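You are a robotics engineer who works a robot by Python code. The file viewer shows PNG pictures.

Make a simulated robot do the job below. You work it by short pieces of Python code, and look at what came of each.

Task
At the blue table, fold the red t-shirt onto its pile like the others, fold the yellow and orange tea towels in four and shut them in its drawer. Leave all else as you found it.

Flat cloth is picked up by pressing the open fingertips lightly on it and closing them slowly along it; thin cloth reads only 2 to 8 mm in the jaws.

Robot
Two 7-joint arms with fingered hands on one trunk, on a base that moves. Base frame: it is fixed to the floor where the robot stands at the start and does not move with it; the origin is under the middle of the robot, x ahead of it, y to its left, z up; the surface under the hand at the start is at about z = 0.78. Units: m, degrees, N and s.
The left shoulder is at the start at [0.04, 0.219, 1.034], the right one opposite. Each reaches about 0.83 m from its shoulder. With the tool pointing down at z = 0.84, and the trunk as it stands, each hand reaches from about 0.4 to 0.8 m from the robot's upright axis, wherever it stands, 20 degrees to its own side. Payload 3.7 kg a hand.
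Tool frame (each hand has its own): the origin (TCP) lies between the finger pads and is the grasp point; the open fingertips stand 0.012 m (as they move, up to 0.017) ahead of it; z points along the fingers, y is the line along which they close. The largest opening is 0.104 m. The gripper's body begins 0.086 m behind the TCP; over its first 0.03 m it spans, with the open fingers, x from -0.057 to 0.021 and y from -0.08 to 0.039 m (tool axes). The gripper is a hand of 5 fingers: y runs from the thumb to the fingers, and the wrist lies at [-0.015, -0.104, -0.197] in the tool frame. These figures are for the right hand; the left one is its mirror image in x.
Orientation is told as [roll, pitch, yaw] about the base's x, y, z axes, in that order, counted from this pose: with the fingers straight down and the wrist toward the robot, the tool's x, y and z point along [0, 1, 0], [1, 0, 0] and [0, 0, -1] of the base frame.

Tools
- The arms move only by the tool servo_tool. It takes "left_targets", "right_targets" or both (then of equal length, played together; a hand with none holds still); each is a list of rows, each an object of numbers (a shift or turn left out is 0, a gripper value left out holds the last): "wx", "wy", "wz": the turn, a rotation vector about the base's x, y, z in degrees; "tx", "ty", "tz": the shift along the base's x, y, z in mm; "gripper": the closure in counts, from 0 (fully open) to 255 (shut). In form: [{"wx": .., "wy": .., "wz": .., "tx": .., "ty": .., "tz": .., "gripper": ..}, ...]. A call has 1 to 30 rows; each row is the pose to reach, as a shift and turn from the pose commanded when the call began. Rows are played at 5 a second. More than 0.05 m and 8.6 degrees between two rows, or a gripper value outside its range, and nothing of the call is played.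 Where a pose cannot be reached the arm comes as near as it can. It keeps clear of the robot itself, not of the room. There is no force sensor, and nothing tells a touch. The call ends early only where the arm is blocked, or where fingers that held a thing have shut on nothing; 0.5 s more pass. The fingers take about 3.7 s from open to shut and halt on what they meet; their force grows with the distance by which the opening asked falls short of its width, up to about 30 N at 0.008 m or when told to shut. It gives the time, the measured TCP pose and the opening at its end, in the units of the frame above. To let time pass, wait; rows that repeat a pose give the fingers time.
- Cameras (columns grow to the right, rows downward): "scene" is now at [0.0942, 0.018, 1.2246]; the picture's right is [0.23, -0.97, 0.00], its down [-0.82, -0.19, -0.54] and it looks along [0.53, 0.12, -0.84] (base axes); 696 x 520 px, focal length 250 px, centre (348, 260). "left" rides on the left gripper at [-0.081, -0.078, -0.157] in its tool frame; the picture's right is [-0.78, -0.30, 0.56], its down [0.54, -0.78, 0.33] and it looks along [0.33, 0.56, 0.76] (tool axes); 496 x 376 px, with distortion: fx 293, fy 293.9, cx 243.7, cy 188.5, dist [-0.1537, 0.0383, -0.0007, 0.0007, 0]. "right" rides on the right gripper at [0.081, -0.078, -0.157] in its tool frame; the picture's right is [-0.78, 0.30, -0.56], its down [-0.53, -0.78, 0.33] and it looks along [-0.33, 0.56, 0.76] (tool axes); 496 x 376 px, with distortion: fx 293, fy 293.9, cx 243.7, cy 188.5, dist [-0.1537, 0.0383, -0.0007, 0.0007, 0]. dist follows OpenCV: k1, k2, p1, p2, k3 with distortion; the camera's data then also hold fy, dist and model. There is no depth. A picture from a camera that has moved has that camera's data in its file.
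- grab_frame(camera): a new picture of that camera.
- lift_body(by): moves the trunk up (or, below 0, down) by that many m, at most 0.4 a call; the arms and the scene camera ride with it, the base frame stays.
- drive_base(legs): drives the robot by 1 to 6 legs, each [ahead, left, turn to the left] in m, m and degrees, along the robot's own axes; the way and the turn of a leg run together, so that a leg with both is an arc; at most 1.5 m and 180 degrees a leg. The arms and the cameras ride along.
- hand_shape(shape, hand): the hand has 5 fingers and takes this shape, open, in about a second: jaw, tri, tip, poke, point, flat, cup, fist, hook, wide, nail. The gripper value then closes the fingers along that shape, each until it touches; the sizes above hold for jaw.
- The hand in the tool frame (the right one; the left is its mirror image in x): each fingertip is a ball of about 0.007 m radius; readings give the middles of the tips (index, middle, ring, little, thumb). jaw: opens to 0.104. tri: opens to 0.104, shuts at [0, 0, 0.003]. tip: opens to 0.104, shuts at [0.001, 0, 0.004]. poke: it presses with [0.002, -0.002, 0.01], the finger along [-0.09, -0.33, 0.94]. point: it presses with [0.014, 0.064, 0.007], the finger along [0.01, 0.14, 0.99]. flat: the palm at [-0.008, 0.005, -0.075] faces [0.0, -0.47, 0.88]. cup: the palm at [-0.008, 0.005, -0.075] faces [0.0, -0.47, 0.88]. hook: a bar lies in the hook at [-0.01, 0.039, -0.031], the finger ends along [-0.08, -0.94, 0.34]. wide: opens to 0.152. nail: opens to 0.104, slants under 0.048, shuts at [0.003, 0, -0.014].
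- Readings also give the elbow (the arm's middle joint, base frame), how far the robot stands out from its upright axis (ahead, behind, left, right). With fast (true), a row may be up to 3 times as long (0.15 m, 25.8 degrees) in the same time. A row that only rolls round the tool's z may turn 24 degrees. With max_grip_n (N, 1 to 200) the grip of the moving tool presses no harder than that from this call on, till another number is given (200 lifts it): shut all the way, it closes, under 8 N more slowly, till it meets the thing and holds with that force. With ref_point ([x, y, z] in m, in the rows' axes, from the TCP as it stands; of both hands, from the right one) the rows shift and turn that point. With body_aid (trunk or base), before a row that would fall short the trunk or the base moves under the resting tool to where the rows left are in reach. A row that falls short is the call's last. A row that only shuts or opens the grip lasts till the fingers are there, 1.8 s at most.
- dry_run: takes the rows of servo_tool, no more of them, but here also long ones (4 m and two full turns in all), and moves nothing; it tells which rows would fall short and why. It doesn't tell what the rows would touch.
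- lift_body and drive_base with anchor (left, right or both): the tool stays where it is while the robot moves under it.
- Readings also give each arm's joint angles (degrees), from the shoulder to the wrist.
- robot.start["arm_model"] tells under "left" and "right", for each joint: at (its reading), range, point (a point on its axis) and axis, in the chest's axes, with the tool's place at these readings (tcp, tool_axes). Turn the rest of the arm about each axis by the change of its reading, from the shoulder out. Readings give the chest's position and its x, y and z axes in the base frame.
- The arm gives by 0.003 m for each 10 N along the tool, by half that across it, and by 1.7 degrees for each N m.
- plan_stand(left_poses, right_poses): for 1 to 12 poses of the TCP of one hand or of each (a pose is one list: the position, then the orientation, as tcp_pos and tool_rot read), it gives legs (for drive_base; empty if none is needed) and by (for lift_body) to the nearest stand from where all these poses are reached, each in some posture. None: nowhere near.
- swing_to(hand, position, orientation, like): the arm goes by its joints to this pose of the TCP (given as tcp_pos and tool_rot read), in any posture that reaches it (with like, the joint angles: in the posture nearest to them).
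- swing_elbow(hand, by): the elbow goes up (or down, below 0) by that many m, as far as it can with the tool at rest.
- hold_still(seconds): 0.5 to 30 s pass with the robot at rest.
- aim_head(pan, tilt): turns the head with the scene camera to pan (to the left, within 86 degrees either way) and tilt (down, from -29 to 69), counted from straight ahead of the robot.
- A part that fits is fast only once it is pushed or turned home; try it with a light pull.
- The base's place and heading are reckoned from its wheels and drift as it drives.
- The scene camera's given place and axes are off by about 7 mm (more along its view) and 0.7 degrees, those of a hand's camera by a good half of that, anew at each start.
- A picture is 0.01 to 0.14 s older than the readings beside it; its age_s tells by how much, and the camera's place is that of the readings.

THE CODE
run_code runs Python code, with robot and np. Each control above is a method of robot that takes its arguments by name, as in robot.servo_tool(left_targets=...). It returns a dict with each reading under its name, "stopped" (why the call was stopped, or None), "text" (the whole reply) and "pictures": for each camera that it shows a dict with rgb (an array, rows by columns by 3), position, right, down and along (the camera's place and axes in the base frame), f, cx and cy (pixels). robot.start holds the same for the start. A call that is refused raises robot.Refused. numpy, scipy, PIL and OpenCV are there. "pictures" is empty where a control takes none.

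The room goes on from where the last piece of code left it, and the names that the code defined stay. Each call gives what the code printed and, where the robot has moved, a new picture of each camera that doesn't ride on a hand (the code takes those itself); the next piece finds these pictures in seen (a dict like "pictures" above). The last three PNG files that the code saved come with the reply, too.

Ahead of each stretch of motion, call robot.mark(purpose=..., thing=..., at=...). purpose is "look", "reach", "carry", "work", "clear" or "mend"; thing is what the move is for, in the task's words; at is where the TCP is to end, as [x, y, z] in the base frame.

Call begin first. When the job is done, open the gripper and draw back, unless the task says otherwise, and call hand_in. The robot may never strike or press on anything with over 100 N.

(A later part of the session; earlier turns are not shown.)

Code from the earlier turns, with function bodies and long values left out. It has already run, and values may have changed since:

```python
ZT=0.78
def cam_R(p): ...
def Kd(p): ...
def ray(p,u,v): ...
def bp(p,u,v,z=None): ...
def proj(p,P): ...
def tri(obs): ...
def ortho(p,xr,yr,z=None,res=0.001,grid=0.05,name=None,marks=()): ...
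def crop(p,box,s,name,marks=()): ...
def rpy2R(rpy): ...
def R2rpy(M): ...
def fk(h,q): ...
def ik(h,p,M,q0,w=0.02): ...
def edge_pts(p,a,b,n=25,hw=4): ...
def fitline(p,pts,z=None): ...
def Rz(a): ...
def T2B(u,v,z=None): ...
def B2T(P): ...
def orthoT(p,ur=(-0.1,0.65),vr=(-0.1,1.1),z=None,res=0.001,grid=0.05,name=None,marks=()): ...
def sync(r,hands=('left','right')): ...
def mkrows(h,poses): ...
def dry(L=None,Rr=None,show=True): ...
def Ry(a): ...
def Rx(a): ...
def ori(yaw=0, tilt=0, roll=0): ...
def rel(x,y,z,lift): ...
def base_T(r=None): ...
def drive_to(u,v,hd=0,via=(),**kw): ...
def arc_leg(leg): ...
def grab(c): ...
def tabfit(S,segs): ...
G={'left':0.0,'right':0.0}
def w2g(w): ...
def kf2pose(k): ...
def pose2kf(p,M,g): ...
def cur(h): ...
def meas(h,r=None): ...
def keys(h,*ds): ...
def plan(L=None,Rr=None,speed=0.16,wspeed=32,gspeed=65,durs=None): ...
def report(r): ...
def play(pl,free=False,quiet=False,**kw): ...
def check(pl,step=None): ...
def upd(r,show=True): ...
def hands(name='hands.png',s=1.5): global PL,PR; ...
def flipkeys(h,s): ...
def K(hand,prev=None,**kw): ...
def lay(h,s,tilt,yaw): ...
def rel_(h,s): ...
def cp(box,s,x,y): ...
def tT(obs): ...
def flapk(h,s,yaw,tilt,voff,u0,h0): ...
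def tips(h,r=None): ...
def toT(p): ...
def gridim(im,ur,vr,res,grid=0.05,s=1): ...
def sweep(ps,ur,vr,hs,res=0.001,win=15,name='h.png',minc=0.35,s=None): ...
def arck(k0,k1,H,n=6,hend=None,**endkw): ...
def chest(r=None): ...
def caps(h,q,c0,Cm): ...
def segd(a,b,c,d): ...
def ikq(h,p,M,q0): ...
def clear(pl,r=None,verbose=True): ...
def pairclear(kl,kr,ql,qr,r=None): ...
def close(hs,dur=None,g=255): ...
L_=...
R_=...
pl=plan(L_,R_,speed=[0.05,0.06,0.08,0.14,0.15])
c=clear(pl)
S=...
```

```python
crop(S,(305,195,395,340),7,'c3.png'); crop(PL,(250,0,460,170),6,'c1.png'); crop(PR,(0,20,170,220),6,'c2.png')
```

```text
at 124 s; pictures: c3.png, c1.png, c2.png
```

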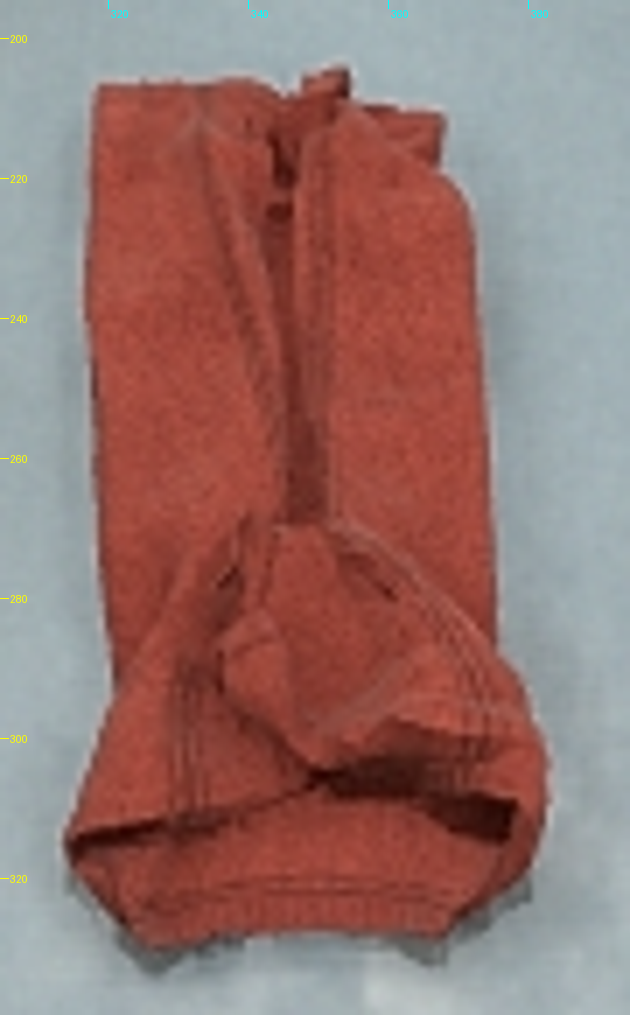

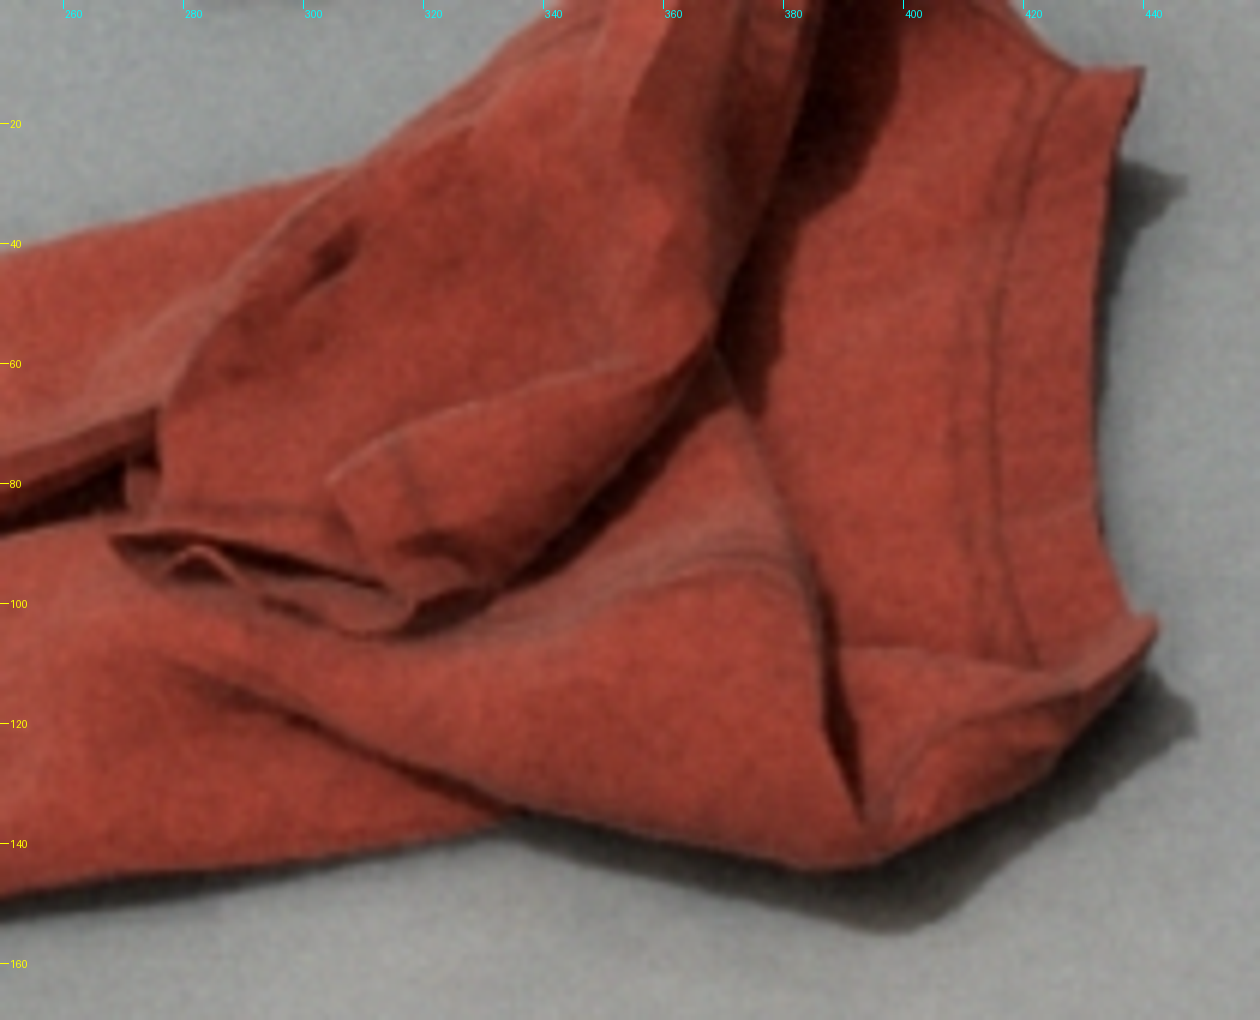

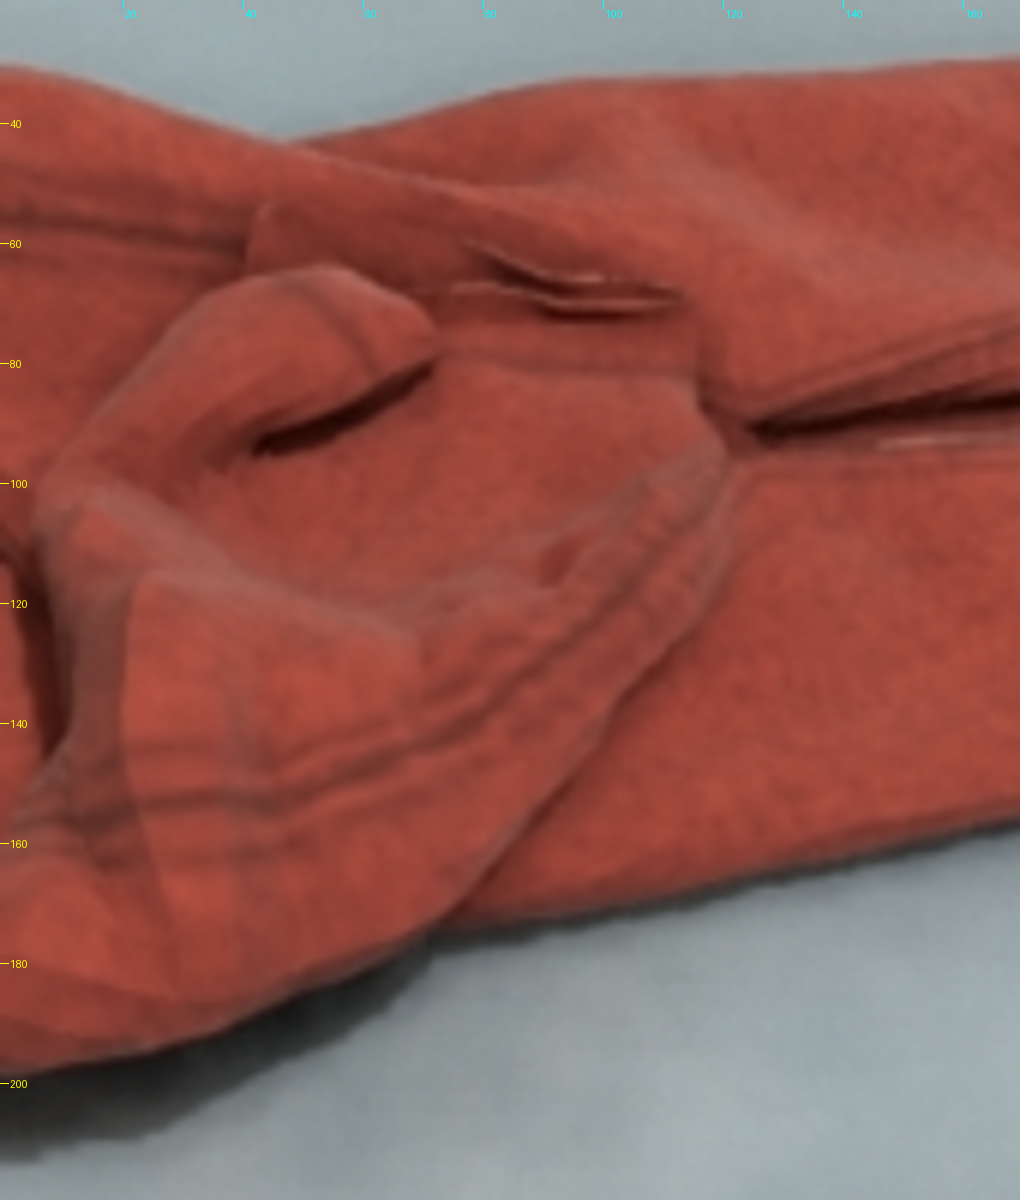

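```python
dv=0.14
def hemfold(v,u0=0.448,u1=0.115):
    c=(u0+u1)/2; rad=(u0-u1)/2
    ks=[dict(u=u0,v=v,h=0.06,yaw=0,tilt=-4,roll=0,g=w2g(0.046)),dict(h=0.012)]
    for a,t in ((25,0),(55,8),(90,18),(125,30),(155,38),(180,42)):
        ks.append(dict(u=c+rad*np.cos(np.radians(a)),h=0.012+0.04*a/180+0.125*np.sin(np.radians(a)),tilt=t,yaw=-5*a/180))
    return keys('left',*ks)
check(plan(hemfold(0.715+dv),None))
check(plan(None,keys('right',dict(u=0.25,v=0.71+dv,h=0.08,yaw=0,tilt=-20,roll=0),dict(h=0.025),dict(h=0.26,u=0.1,tilt=0))))
```

```text
26 rows (step 1 ): ['every row is in reach']
21 rows (step 1 ): ['every row is in reach']
at 124 s; pictures: scene
```

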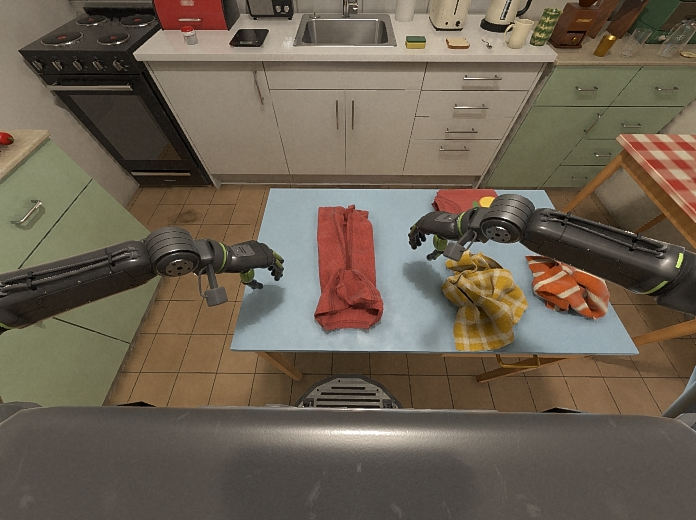

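```python
robot.mark(purpose='reach',thing='red t-shirt (hem)',at=list(T2B(0.448,0.715,0.792)))
r=robot.drive_base(legs=[arc_leg(drive_to(-0.232,0.56)[0])]); upd(r)
pl=plan(keys('left',dict(u=0.33,v=0.73,h=0.10,yaw=-18,g=w2g(0.046)),dict(u=0.446,v=0.715,h=0.06,yaw=0,tilt=-4,roll=0)),None); c=clear(pl)
if check(pl) and c[0]>0.005:
    r=play(pl,free=True); hands(s=2)
    orthoT(PL,(0.3,0.52),(0.6,0.82),z=ZT+0.012,res=0.0004,name='ol.png')
    S=grab('scene'); orthoT(S,(-0.05,0.6),(0.0,1.0),z=ZT+0.01,res=0.0008,name='o.png')
```

```text
t=125.5 stopped=None
 left: uvh=[0.14   0.7532 0.1   ] ytr=[-51.3  -0.4  -0.3] w=0.0278 err_mm=[0. 0. 0.] elbow=[-0.09  1.07  1.14] q=[ 50  70 -75 124  62 -42   6]
 right: uvh=[0.2155 0.3712 0.1195] ytr=[39.5 -0.   0.2] w=0.0304 err_mm=[0. 0. 0.] elbow=[-0.05  0.07  1.14] q=[ 60  60 -78 114  60 -47  18]
 base [-0.239  0.562 -0.4  ] chest z 1.2232
arm-arm (np.float64(0.223), (7, 'Lcam', 'Rfingers')) table (np.float64(0.1), (9, 'Lpalm')) ikerr 0.0001
10 rows (step 1 ): ['every row is in reach']
["left joints allow a turn about the tool's z of: [30.0, -40.0]"]
t=128.0 stopped=None
 left: uvh=[0.4469 0.7153 0.0603] ytr=[-0.1 -4.  -0.1] w=0.0447 err_mm=[0.9 0.3 0.3] elbow=[0.09 0.85 1.09] q=[ 64  16 -67  45  44 -53  33]
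 right: uvh=[0.2154 0.3715 0.1198] ytr=[39.5 -0.   0.1] w=0.0304 err_mm=[-0.1  0.3  0.3] elbow=[-0.05  0.07  1.14] q=[ 60  60 -78 114  60 -47  19]
at 128 s; pictures: scene, hands.png, ol.png, o.png
```

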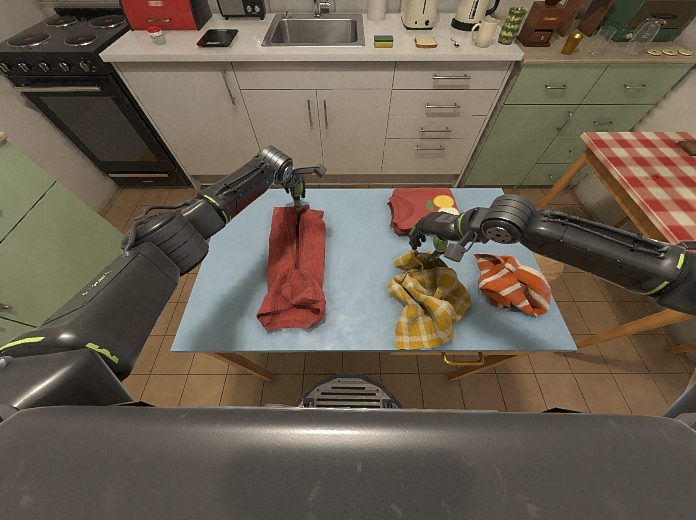

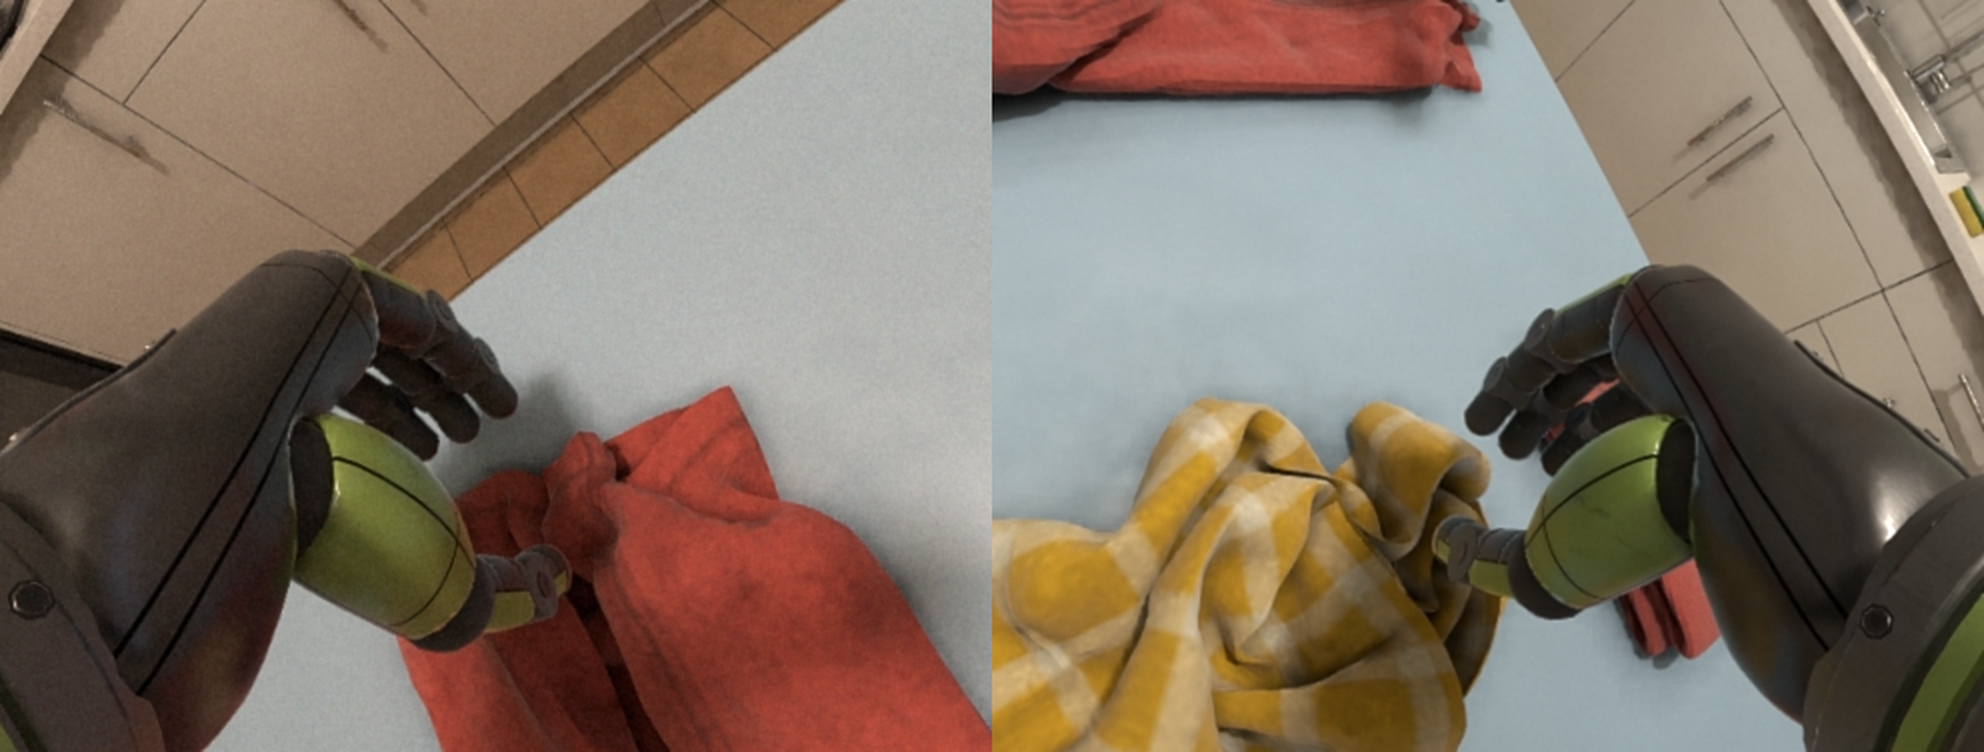

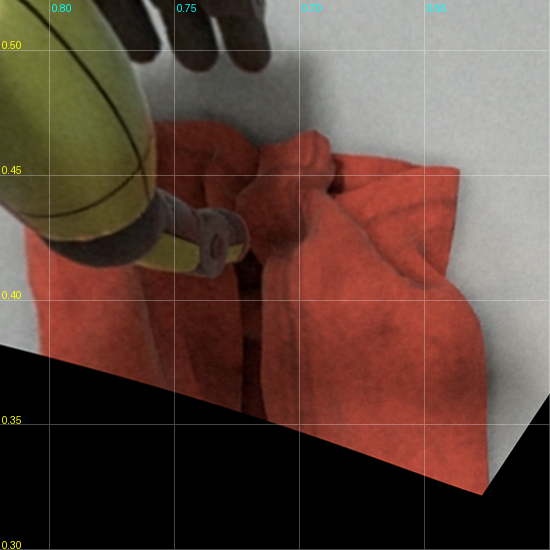

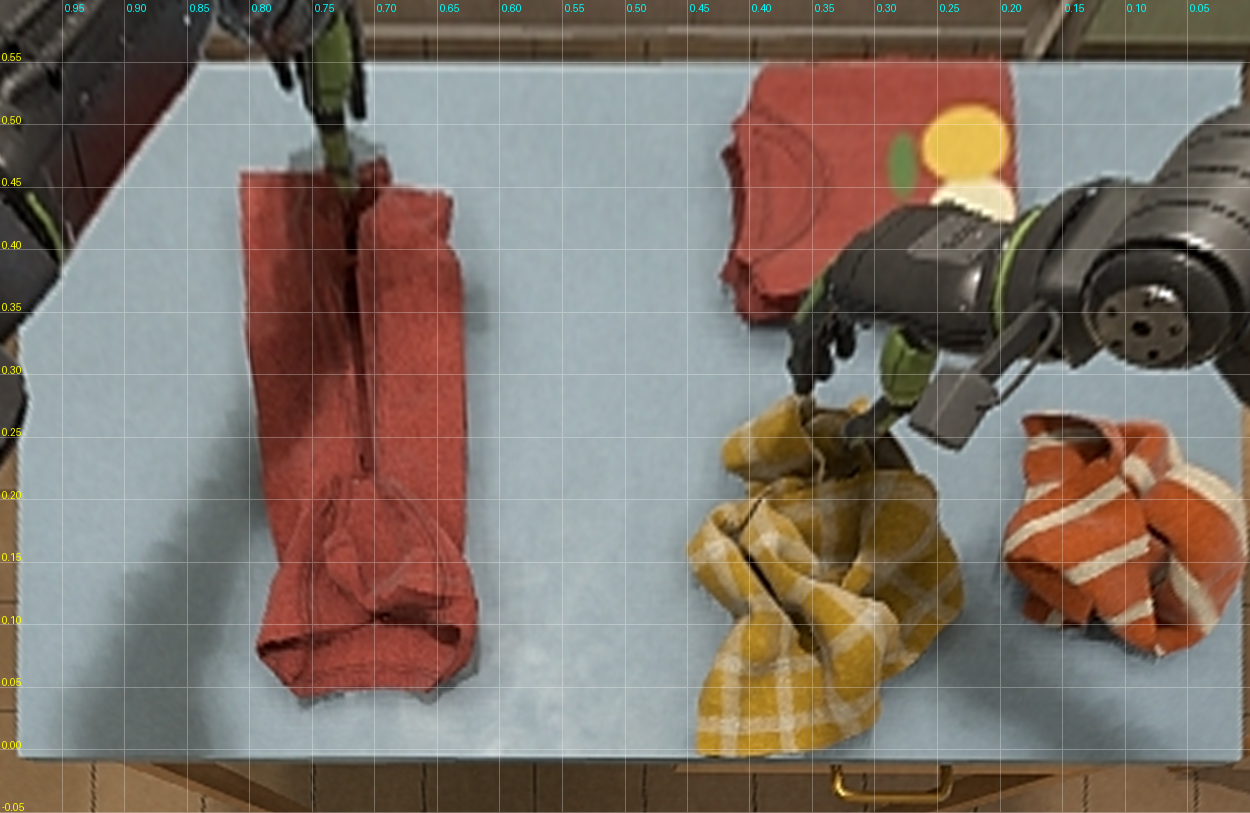

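```python
r=play(plan(keys('left',dict(u=0.444,v=0.714,h=0.0125)),None,speed=0.045),quiet=True); report(r); hands('h1.png',s=2)
if meas('left')[2]-cur('left')[2]>0.0012:
    r=close(['left']); hands(s=2)
```

```text
["left joints allow a turn about the tool's z of: [20.0, -30.0]"]
t=129.7 stopped=None
 left: uvh=[0.4455 0.7136 0.0163] ytr=[-0.1 -3.4 -0.2] w=0.0444 err_mm=[ 1.5 -0.4  3.8] elbow=[0.08 0.82 1.08] q=[ 61  12 -67  36  43 -46  31]
 right: uvh=[0.215  0.3713 0.1198] ytr=[39.5 -0.   0.1] w=0.0304 err_mm=[-0.5  0.1  0.3] elbow=[-0.05  0.07  1.14] q=[ 60  60 -78 114  60 -47  19]
["left joints allow a turn about the tool's z of: [20.0, -30.0]"]
t=133.1 stopped=None
 left: uvh=[0.4434 0.7116 0.0156] ytr=[-0.3 -3.7 -0.2] w=0.0000 err_mm=[-0.6 -2.4  3.1] elbow=[0.08 0.82 1.08] q=[ 61  12 -67  36  43 -46  31]
 right: uvh=[0.2145 0.3707 0.1203] ytr=[39.5 -0.   0.1] w=0.0304 err_mm=[-1.  -0.5  0.8] elbow=[-0.05  0.07  1.14] q=[ 60  60 -78 114  60 -47  19]
left [[-7.4, 6.1, 5.1], [10.6, 3.7, 4.4], [27.7, -0.4, -0.4], [1.1, 2.9, 1.2]]
at 133 s; pictures: scene, h1.png, hands.png
```

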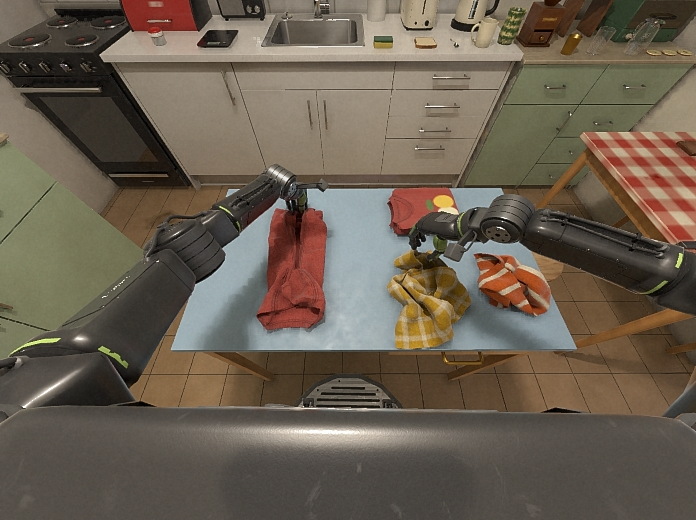

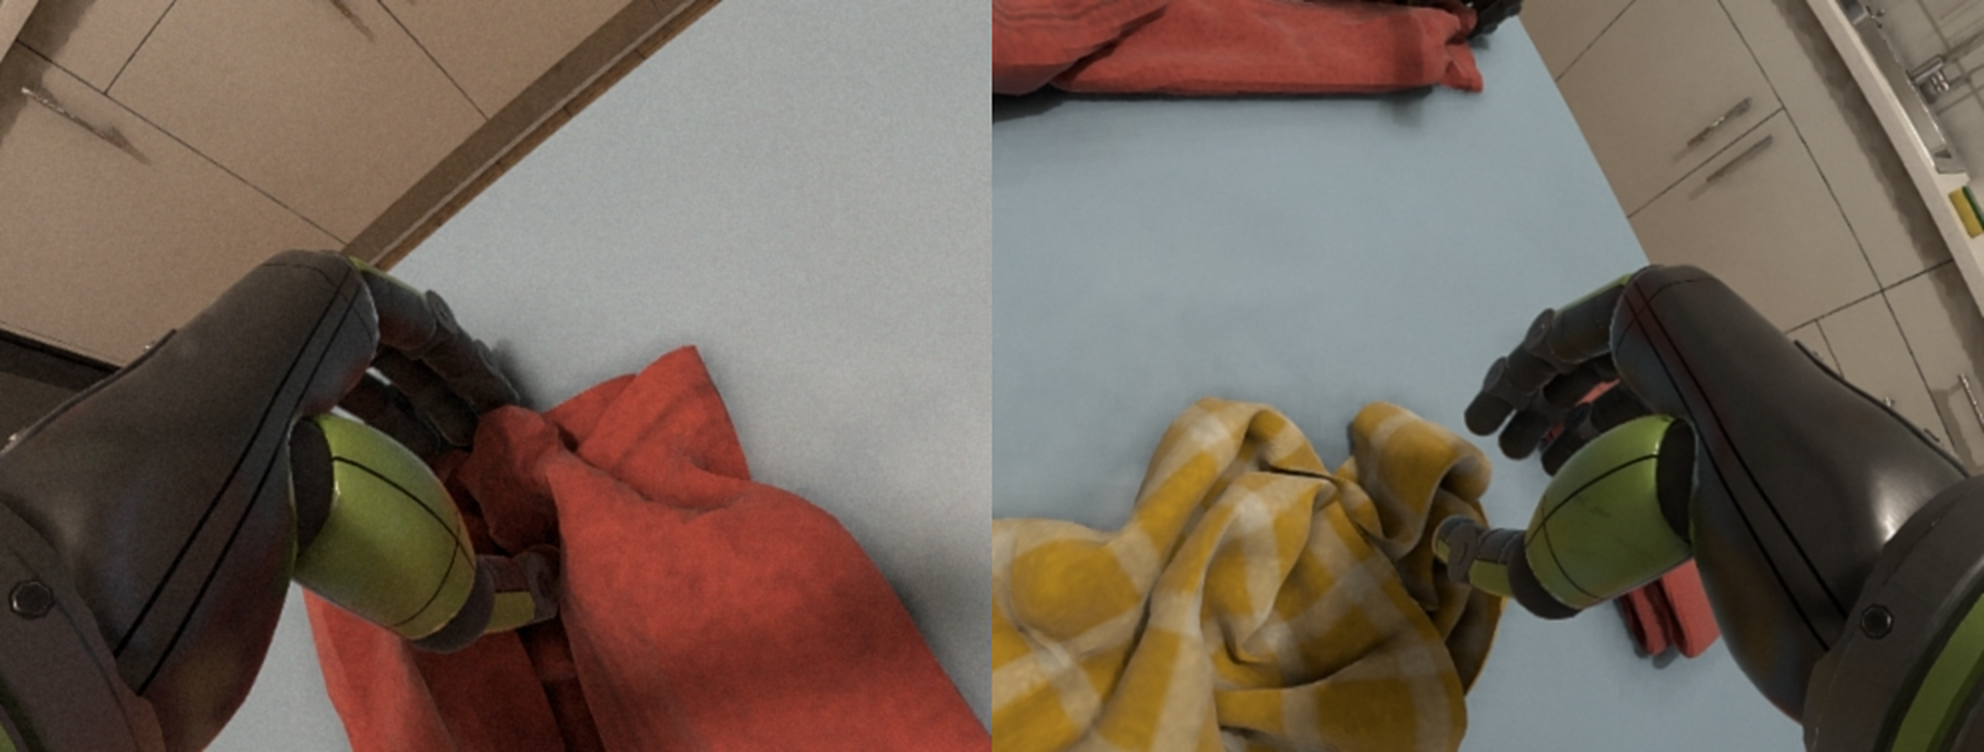

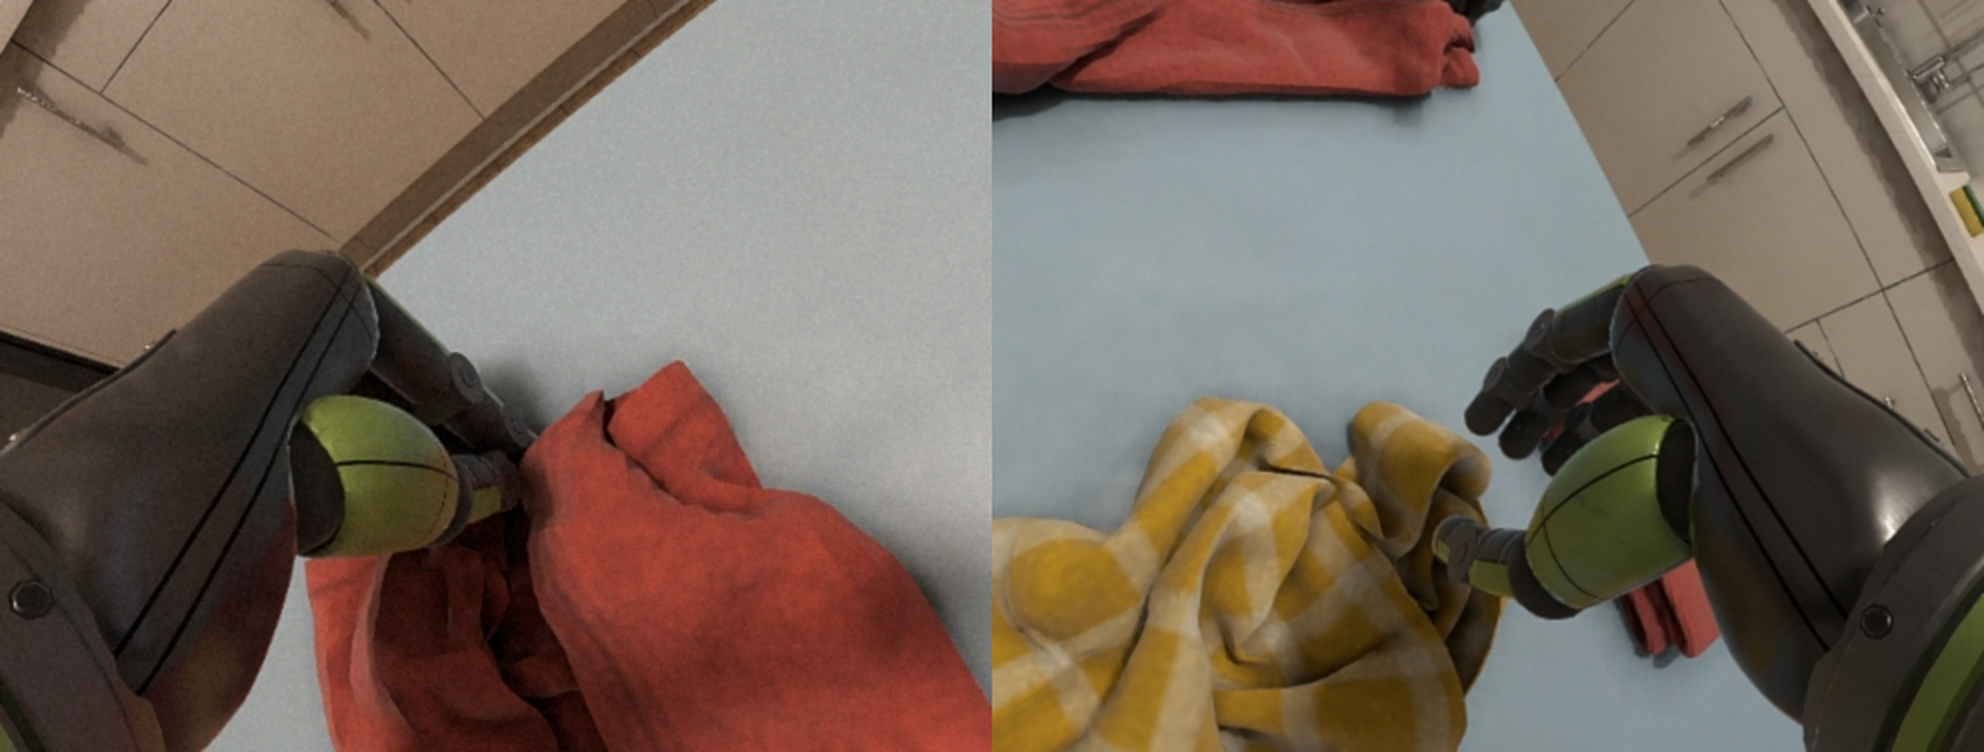

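```python
robot.mark(purpose='work',thing='red t-shirt (fold it in half)',at=list(T2B(0.115,0.71,0.83)))
r=play(plan(keys('left',dict(u=0.44,h=0.04,tilt=-2),dict(u=0.425,h=0.075,tilt=2)),None,speed=0.06),free=True); hands(s=2); print(r['left_fingertips'])
S=grab('scene'); crop(S,(245,165,355,340),6,'c3.png')
```

```text
["left joints allow a turn about the tool's z of: [30.0, -40.0]", 'stopped in row 3 (left hand): the held thing left the tool; the commanded pose is now the measured one']
t=134.5 stopped=stopped in row 3 (left hand): the held thing left the tool; the commanded pose is now the measured one
 left: uvh=[0.4404 0.7137 0.0333] ytr=[ 0.1 -2.6  0. ] w=0.0000 err_mm=[ 15.4  -0.3 -41.7] elbow=[0.08 0.85 1.08] q=[ 61  16 -70  46  42 -50  37]
 right: uvh=[0.216  0.3715 0.1197] ytr=[39.5 -0.   0.2] w=0.0304 err_mm=[0.4 0.3 0.2] elbow=[-0.05  0.07  1.14] q=[ 60  60 -78 114  60 -47  19]
[[-0.007, 0.0019, 0.0036], [0.0117, 0.0004, 0.0046], [0.028, -0.001, 0.0], [0.044, 0.0007, -0.0122], [0.0011, 0.0078, -0.0012]]
at 137 s; pictures: scene, hands.png, c3.png
```

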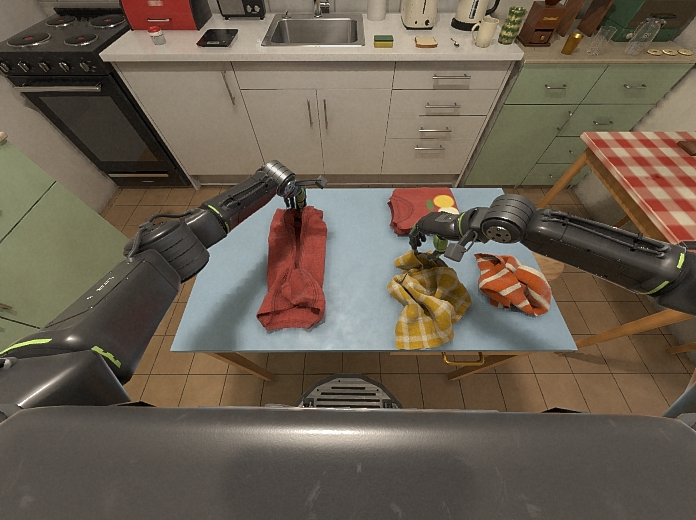

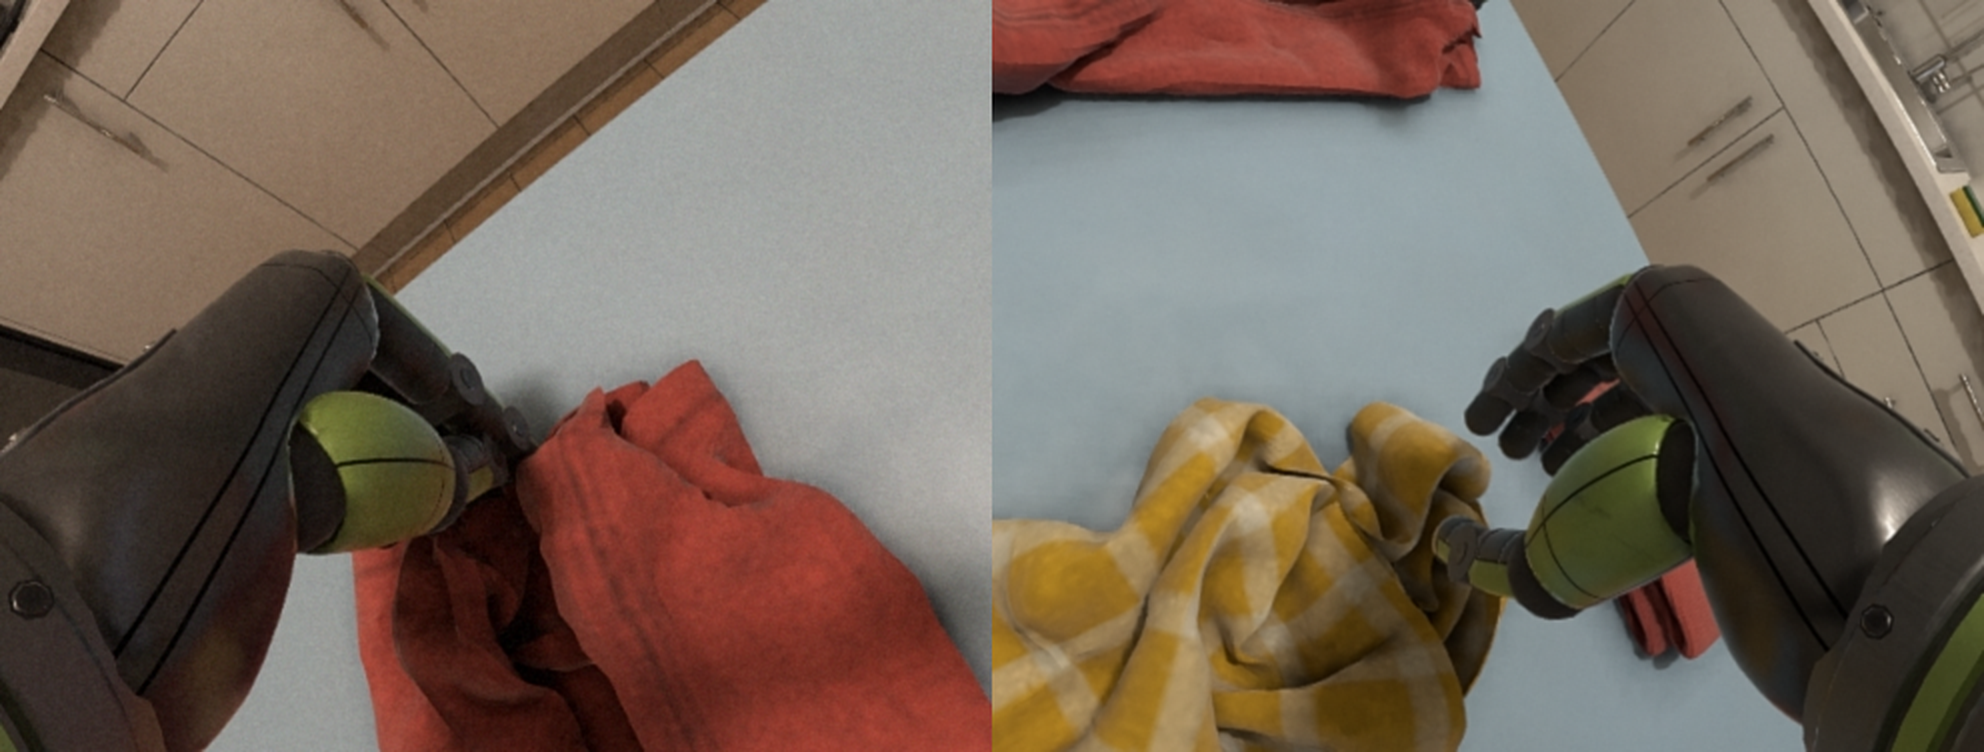

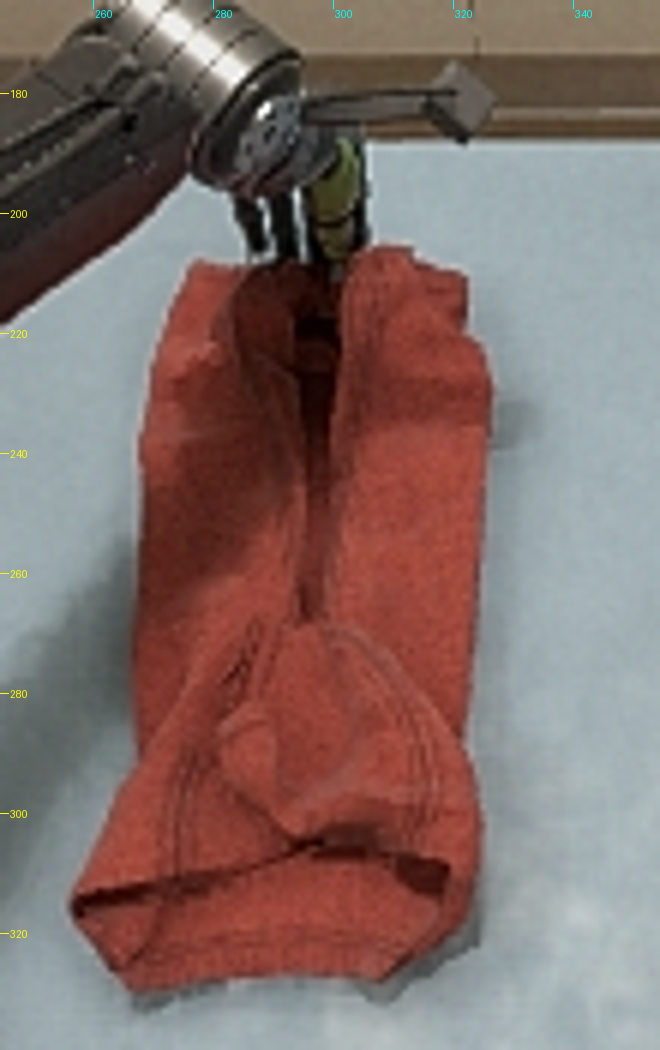

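```python
robot.mark(purpose='mend',thing='red t-shirt (grip the hem anew with both hands)',at=list(T2B(0.425,0.78,0.793)))
G['left']=255
r=play(plan(keys('left',dict(h=0.06,g=w2g(0.02)),dict(u=0.40,v=0.73,h=0.10,yaw=-18,tilt=0,roll=-8,g=w2g(0.04))),None,speed=0.08),free=True,quiet=True)
r=robot.drive_base(legs=[arc_leg(drive_to(-0.232,0.705)[0])]); upd(r)
S=grab('scene'); orthoT(S,(0.0,0.55),(0.55,0.9),z=ZT+0.012,res=0.0006,name='o.png'); hands(s=2)
orthoT(PL,(0.3,0.52),(0.6,0.85),z=ZT+0.015,res=0.0004,name='ol.png')
```

```text
["left joints allow a turn about the tool's z of: [50.0, -100.0]"]
t=141.1 stopped=None
 left: uvh=[0.4059 0.8797 0.1002] ytr=[-17.7  -0.   -8.2] w=0.0406 err_mm=[0. 0. 0.] elbow=[0.05 1.08 1.09] q=[ 60  33 -63  68  62 -51  15]
 right: uvh=[0.2232 0.5208 0.1199] ytr=[39.8 -0.1  0.1] w=0.0304 err_mm=[0. 0. 0.] elbow=[-0.04  0.22  1.14] q=[ 60  60 -78 114  60 -47  19]
 base [-0.23   0.704 -0.1  ] chest z 1.2235
at 141 s; pictures: scene, o.png, hands.png, ol.png
```

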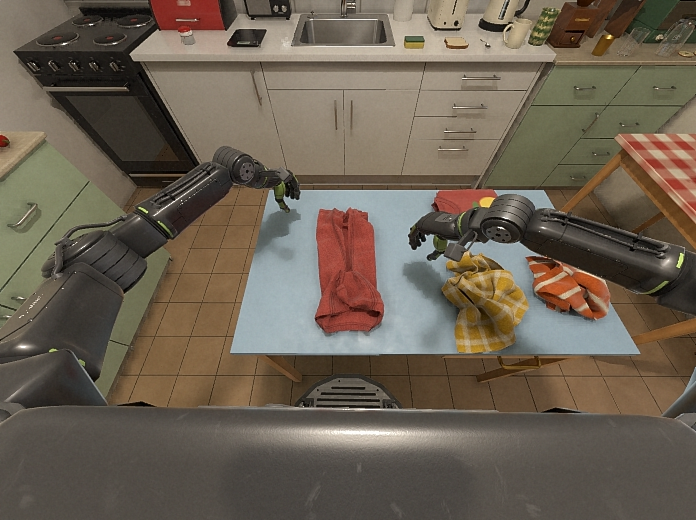

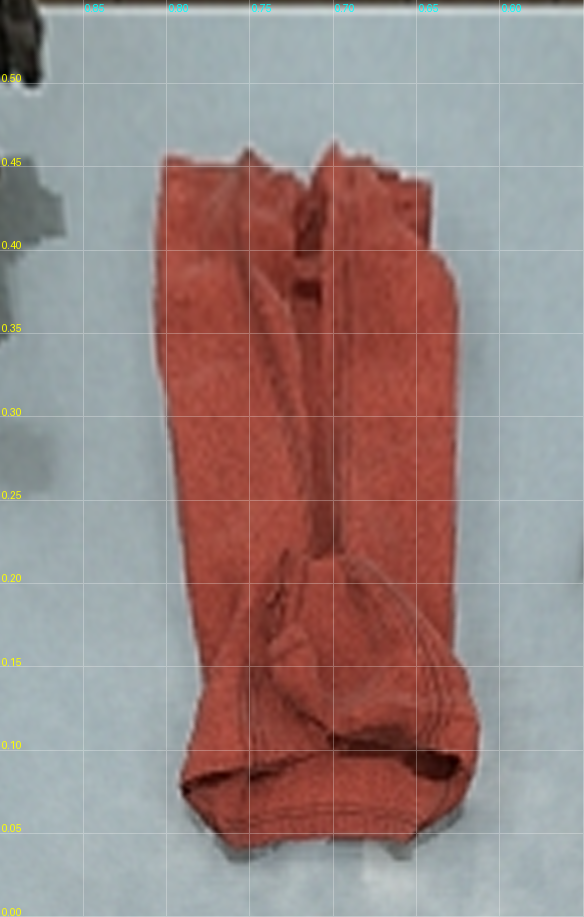

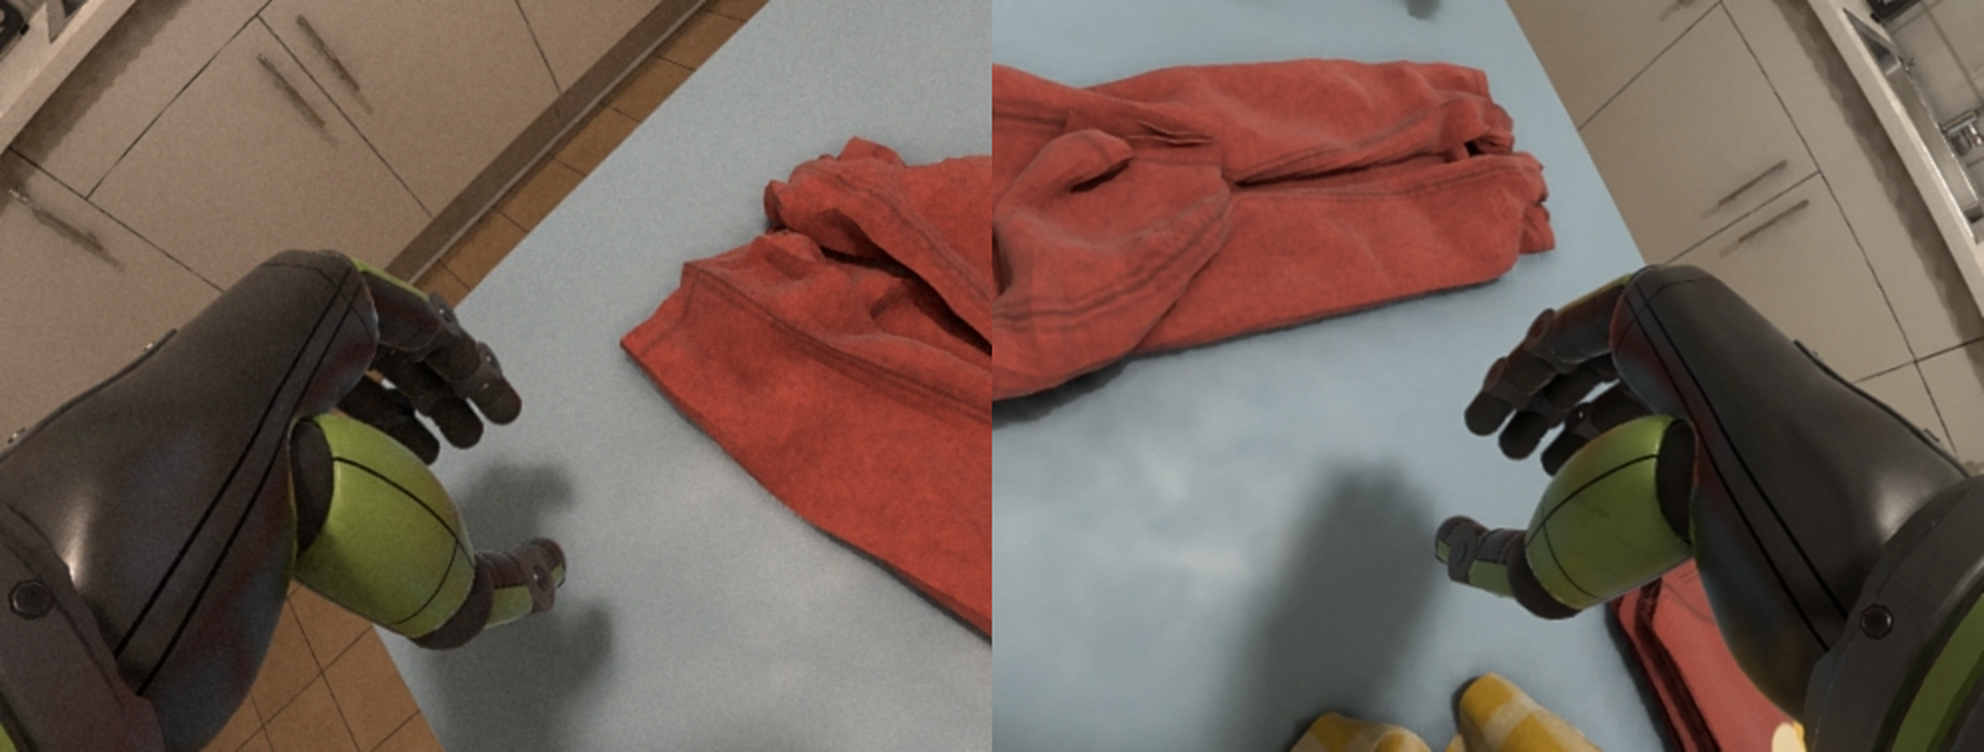

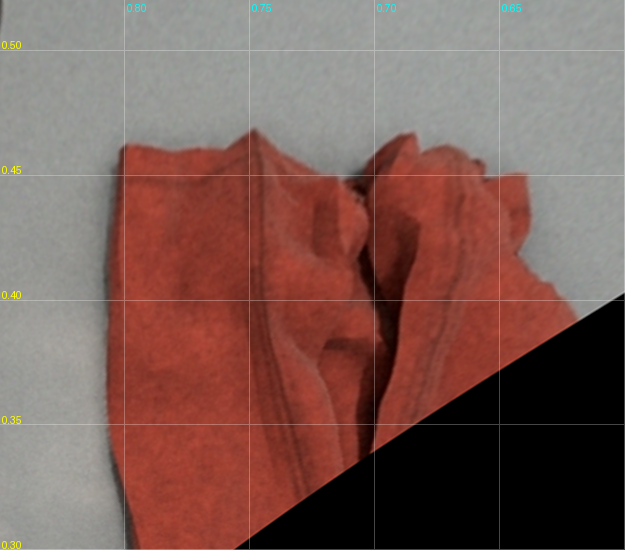

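```python
L_=keys('left',dict(u=0.416,v=0.82,h=0.075,yaw=-18,tilt=1,roll=-8,g=w2g(0.042)),dict(u=0.422,v=0.779,h=0.052,tilt=2))
R_=keys('right',dict(u=0.37,v=0.60,h=0.09,yaw=22,tilt=1,roll=8,g=w2g(0.042)),dict(u=0.414,v=0.655,h=0.052,yaw=18,tilt=2))
pl=plan(L_,R_,speed=[0.15,0.08]); c=clear(pl)
if check(pl) and c[0]>-0.004:
    r=play(pl,free=True); hands(s=2); print(tips('left').round(3),'\n',tips('right').round(3))
    S=grab('scene'); crop(S,(260,140,440,280),6,'c3.png')
    orthoT(PR,(0.3,0.52),(0.58,0.83),z=ZT+0.012,res=0.0004,name='or.png')
```

```text
arm-arm (np.float64(0.002), (10, 'Lcam', 'Rcam')) table (np.float64(0.089), (10, 'Rpalm')) ikerr 0.0002
11 rows (step 1 ): ['every row is in reach']
["left joints allow a turn about the tool's z of: [40.0, -70.0]", "right joints allow a turn about the tool's z of: [70.0, -10.0]"]
t=144.2 stopped=None
 left: uvh=[0.4224 0.7788 0.0522] ytr=[-17.7   2.   -8. ] w=0.0426 err_mm=[ 0.4 -0.2  0.2] elbow=[0.08 1.   1.07] q=[ 58  18 -66  56  51 -44  22]
 right: uvh=[0.4139 0.6549 0.0514] ytr=[18.1  2.2  7.9] w=0.0420 err_mm=[-0.1 -0.1 -0.6] elbow=[0.08 0.41 1.08] q=[ 62  17 -76  58  53 -41  30]
[[0.447 0.765 0.049]
 [0.453 0.78  0.048]
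 [0.458 0.796 0.049]
 [0.464 0.812 0.059]
 [0.396 0.787 0.048]] 
 [[0.438 0.67  0.049]
 [0.444 0.654 0.047]
 [0.451 0.638 0.049]
 [0.456 0.622 0.058]
 [0.386 0.646 0.047]]
at 144 s; pictures: scene, hands.png, c3.png, or.png
```

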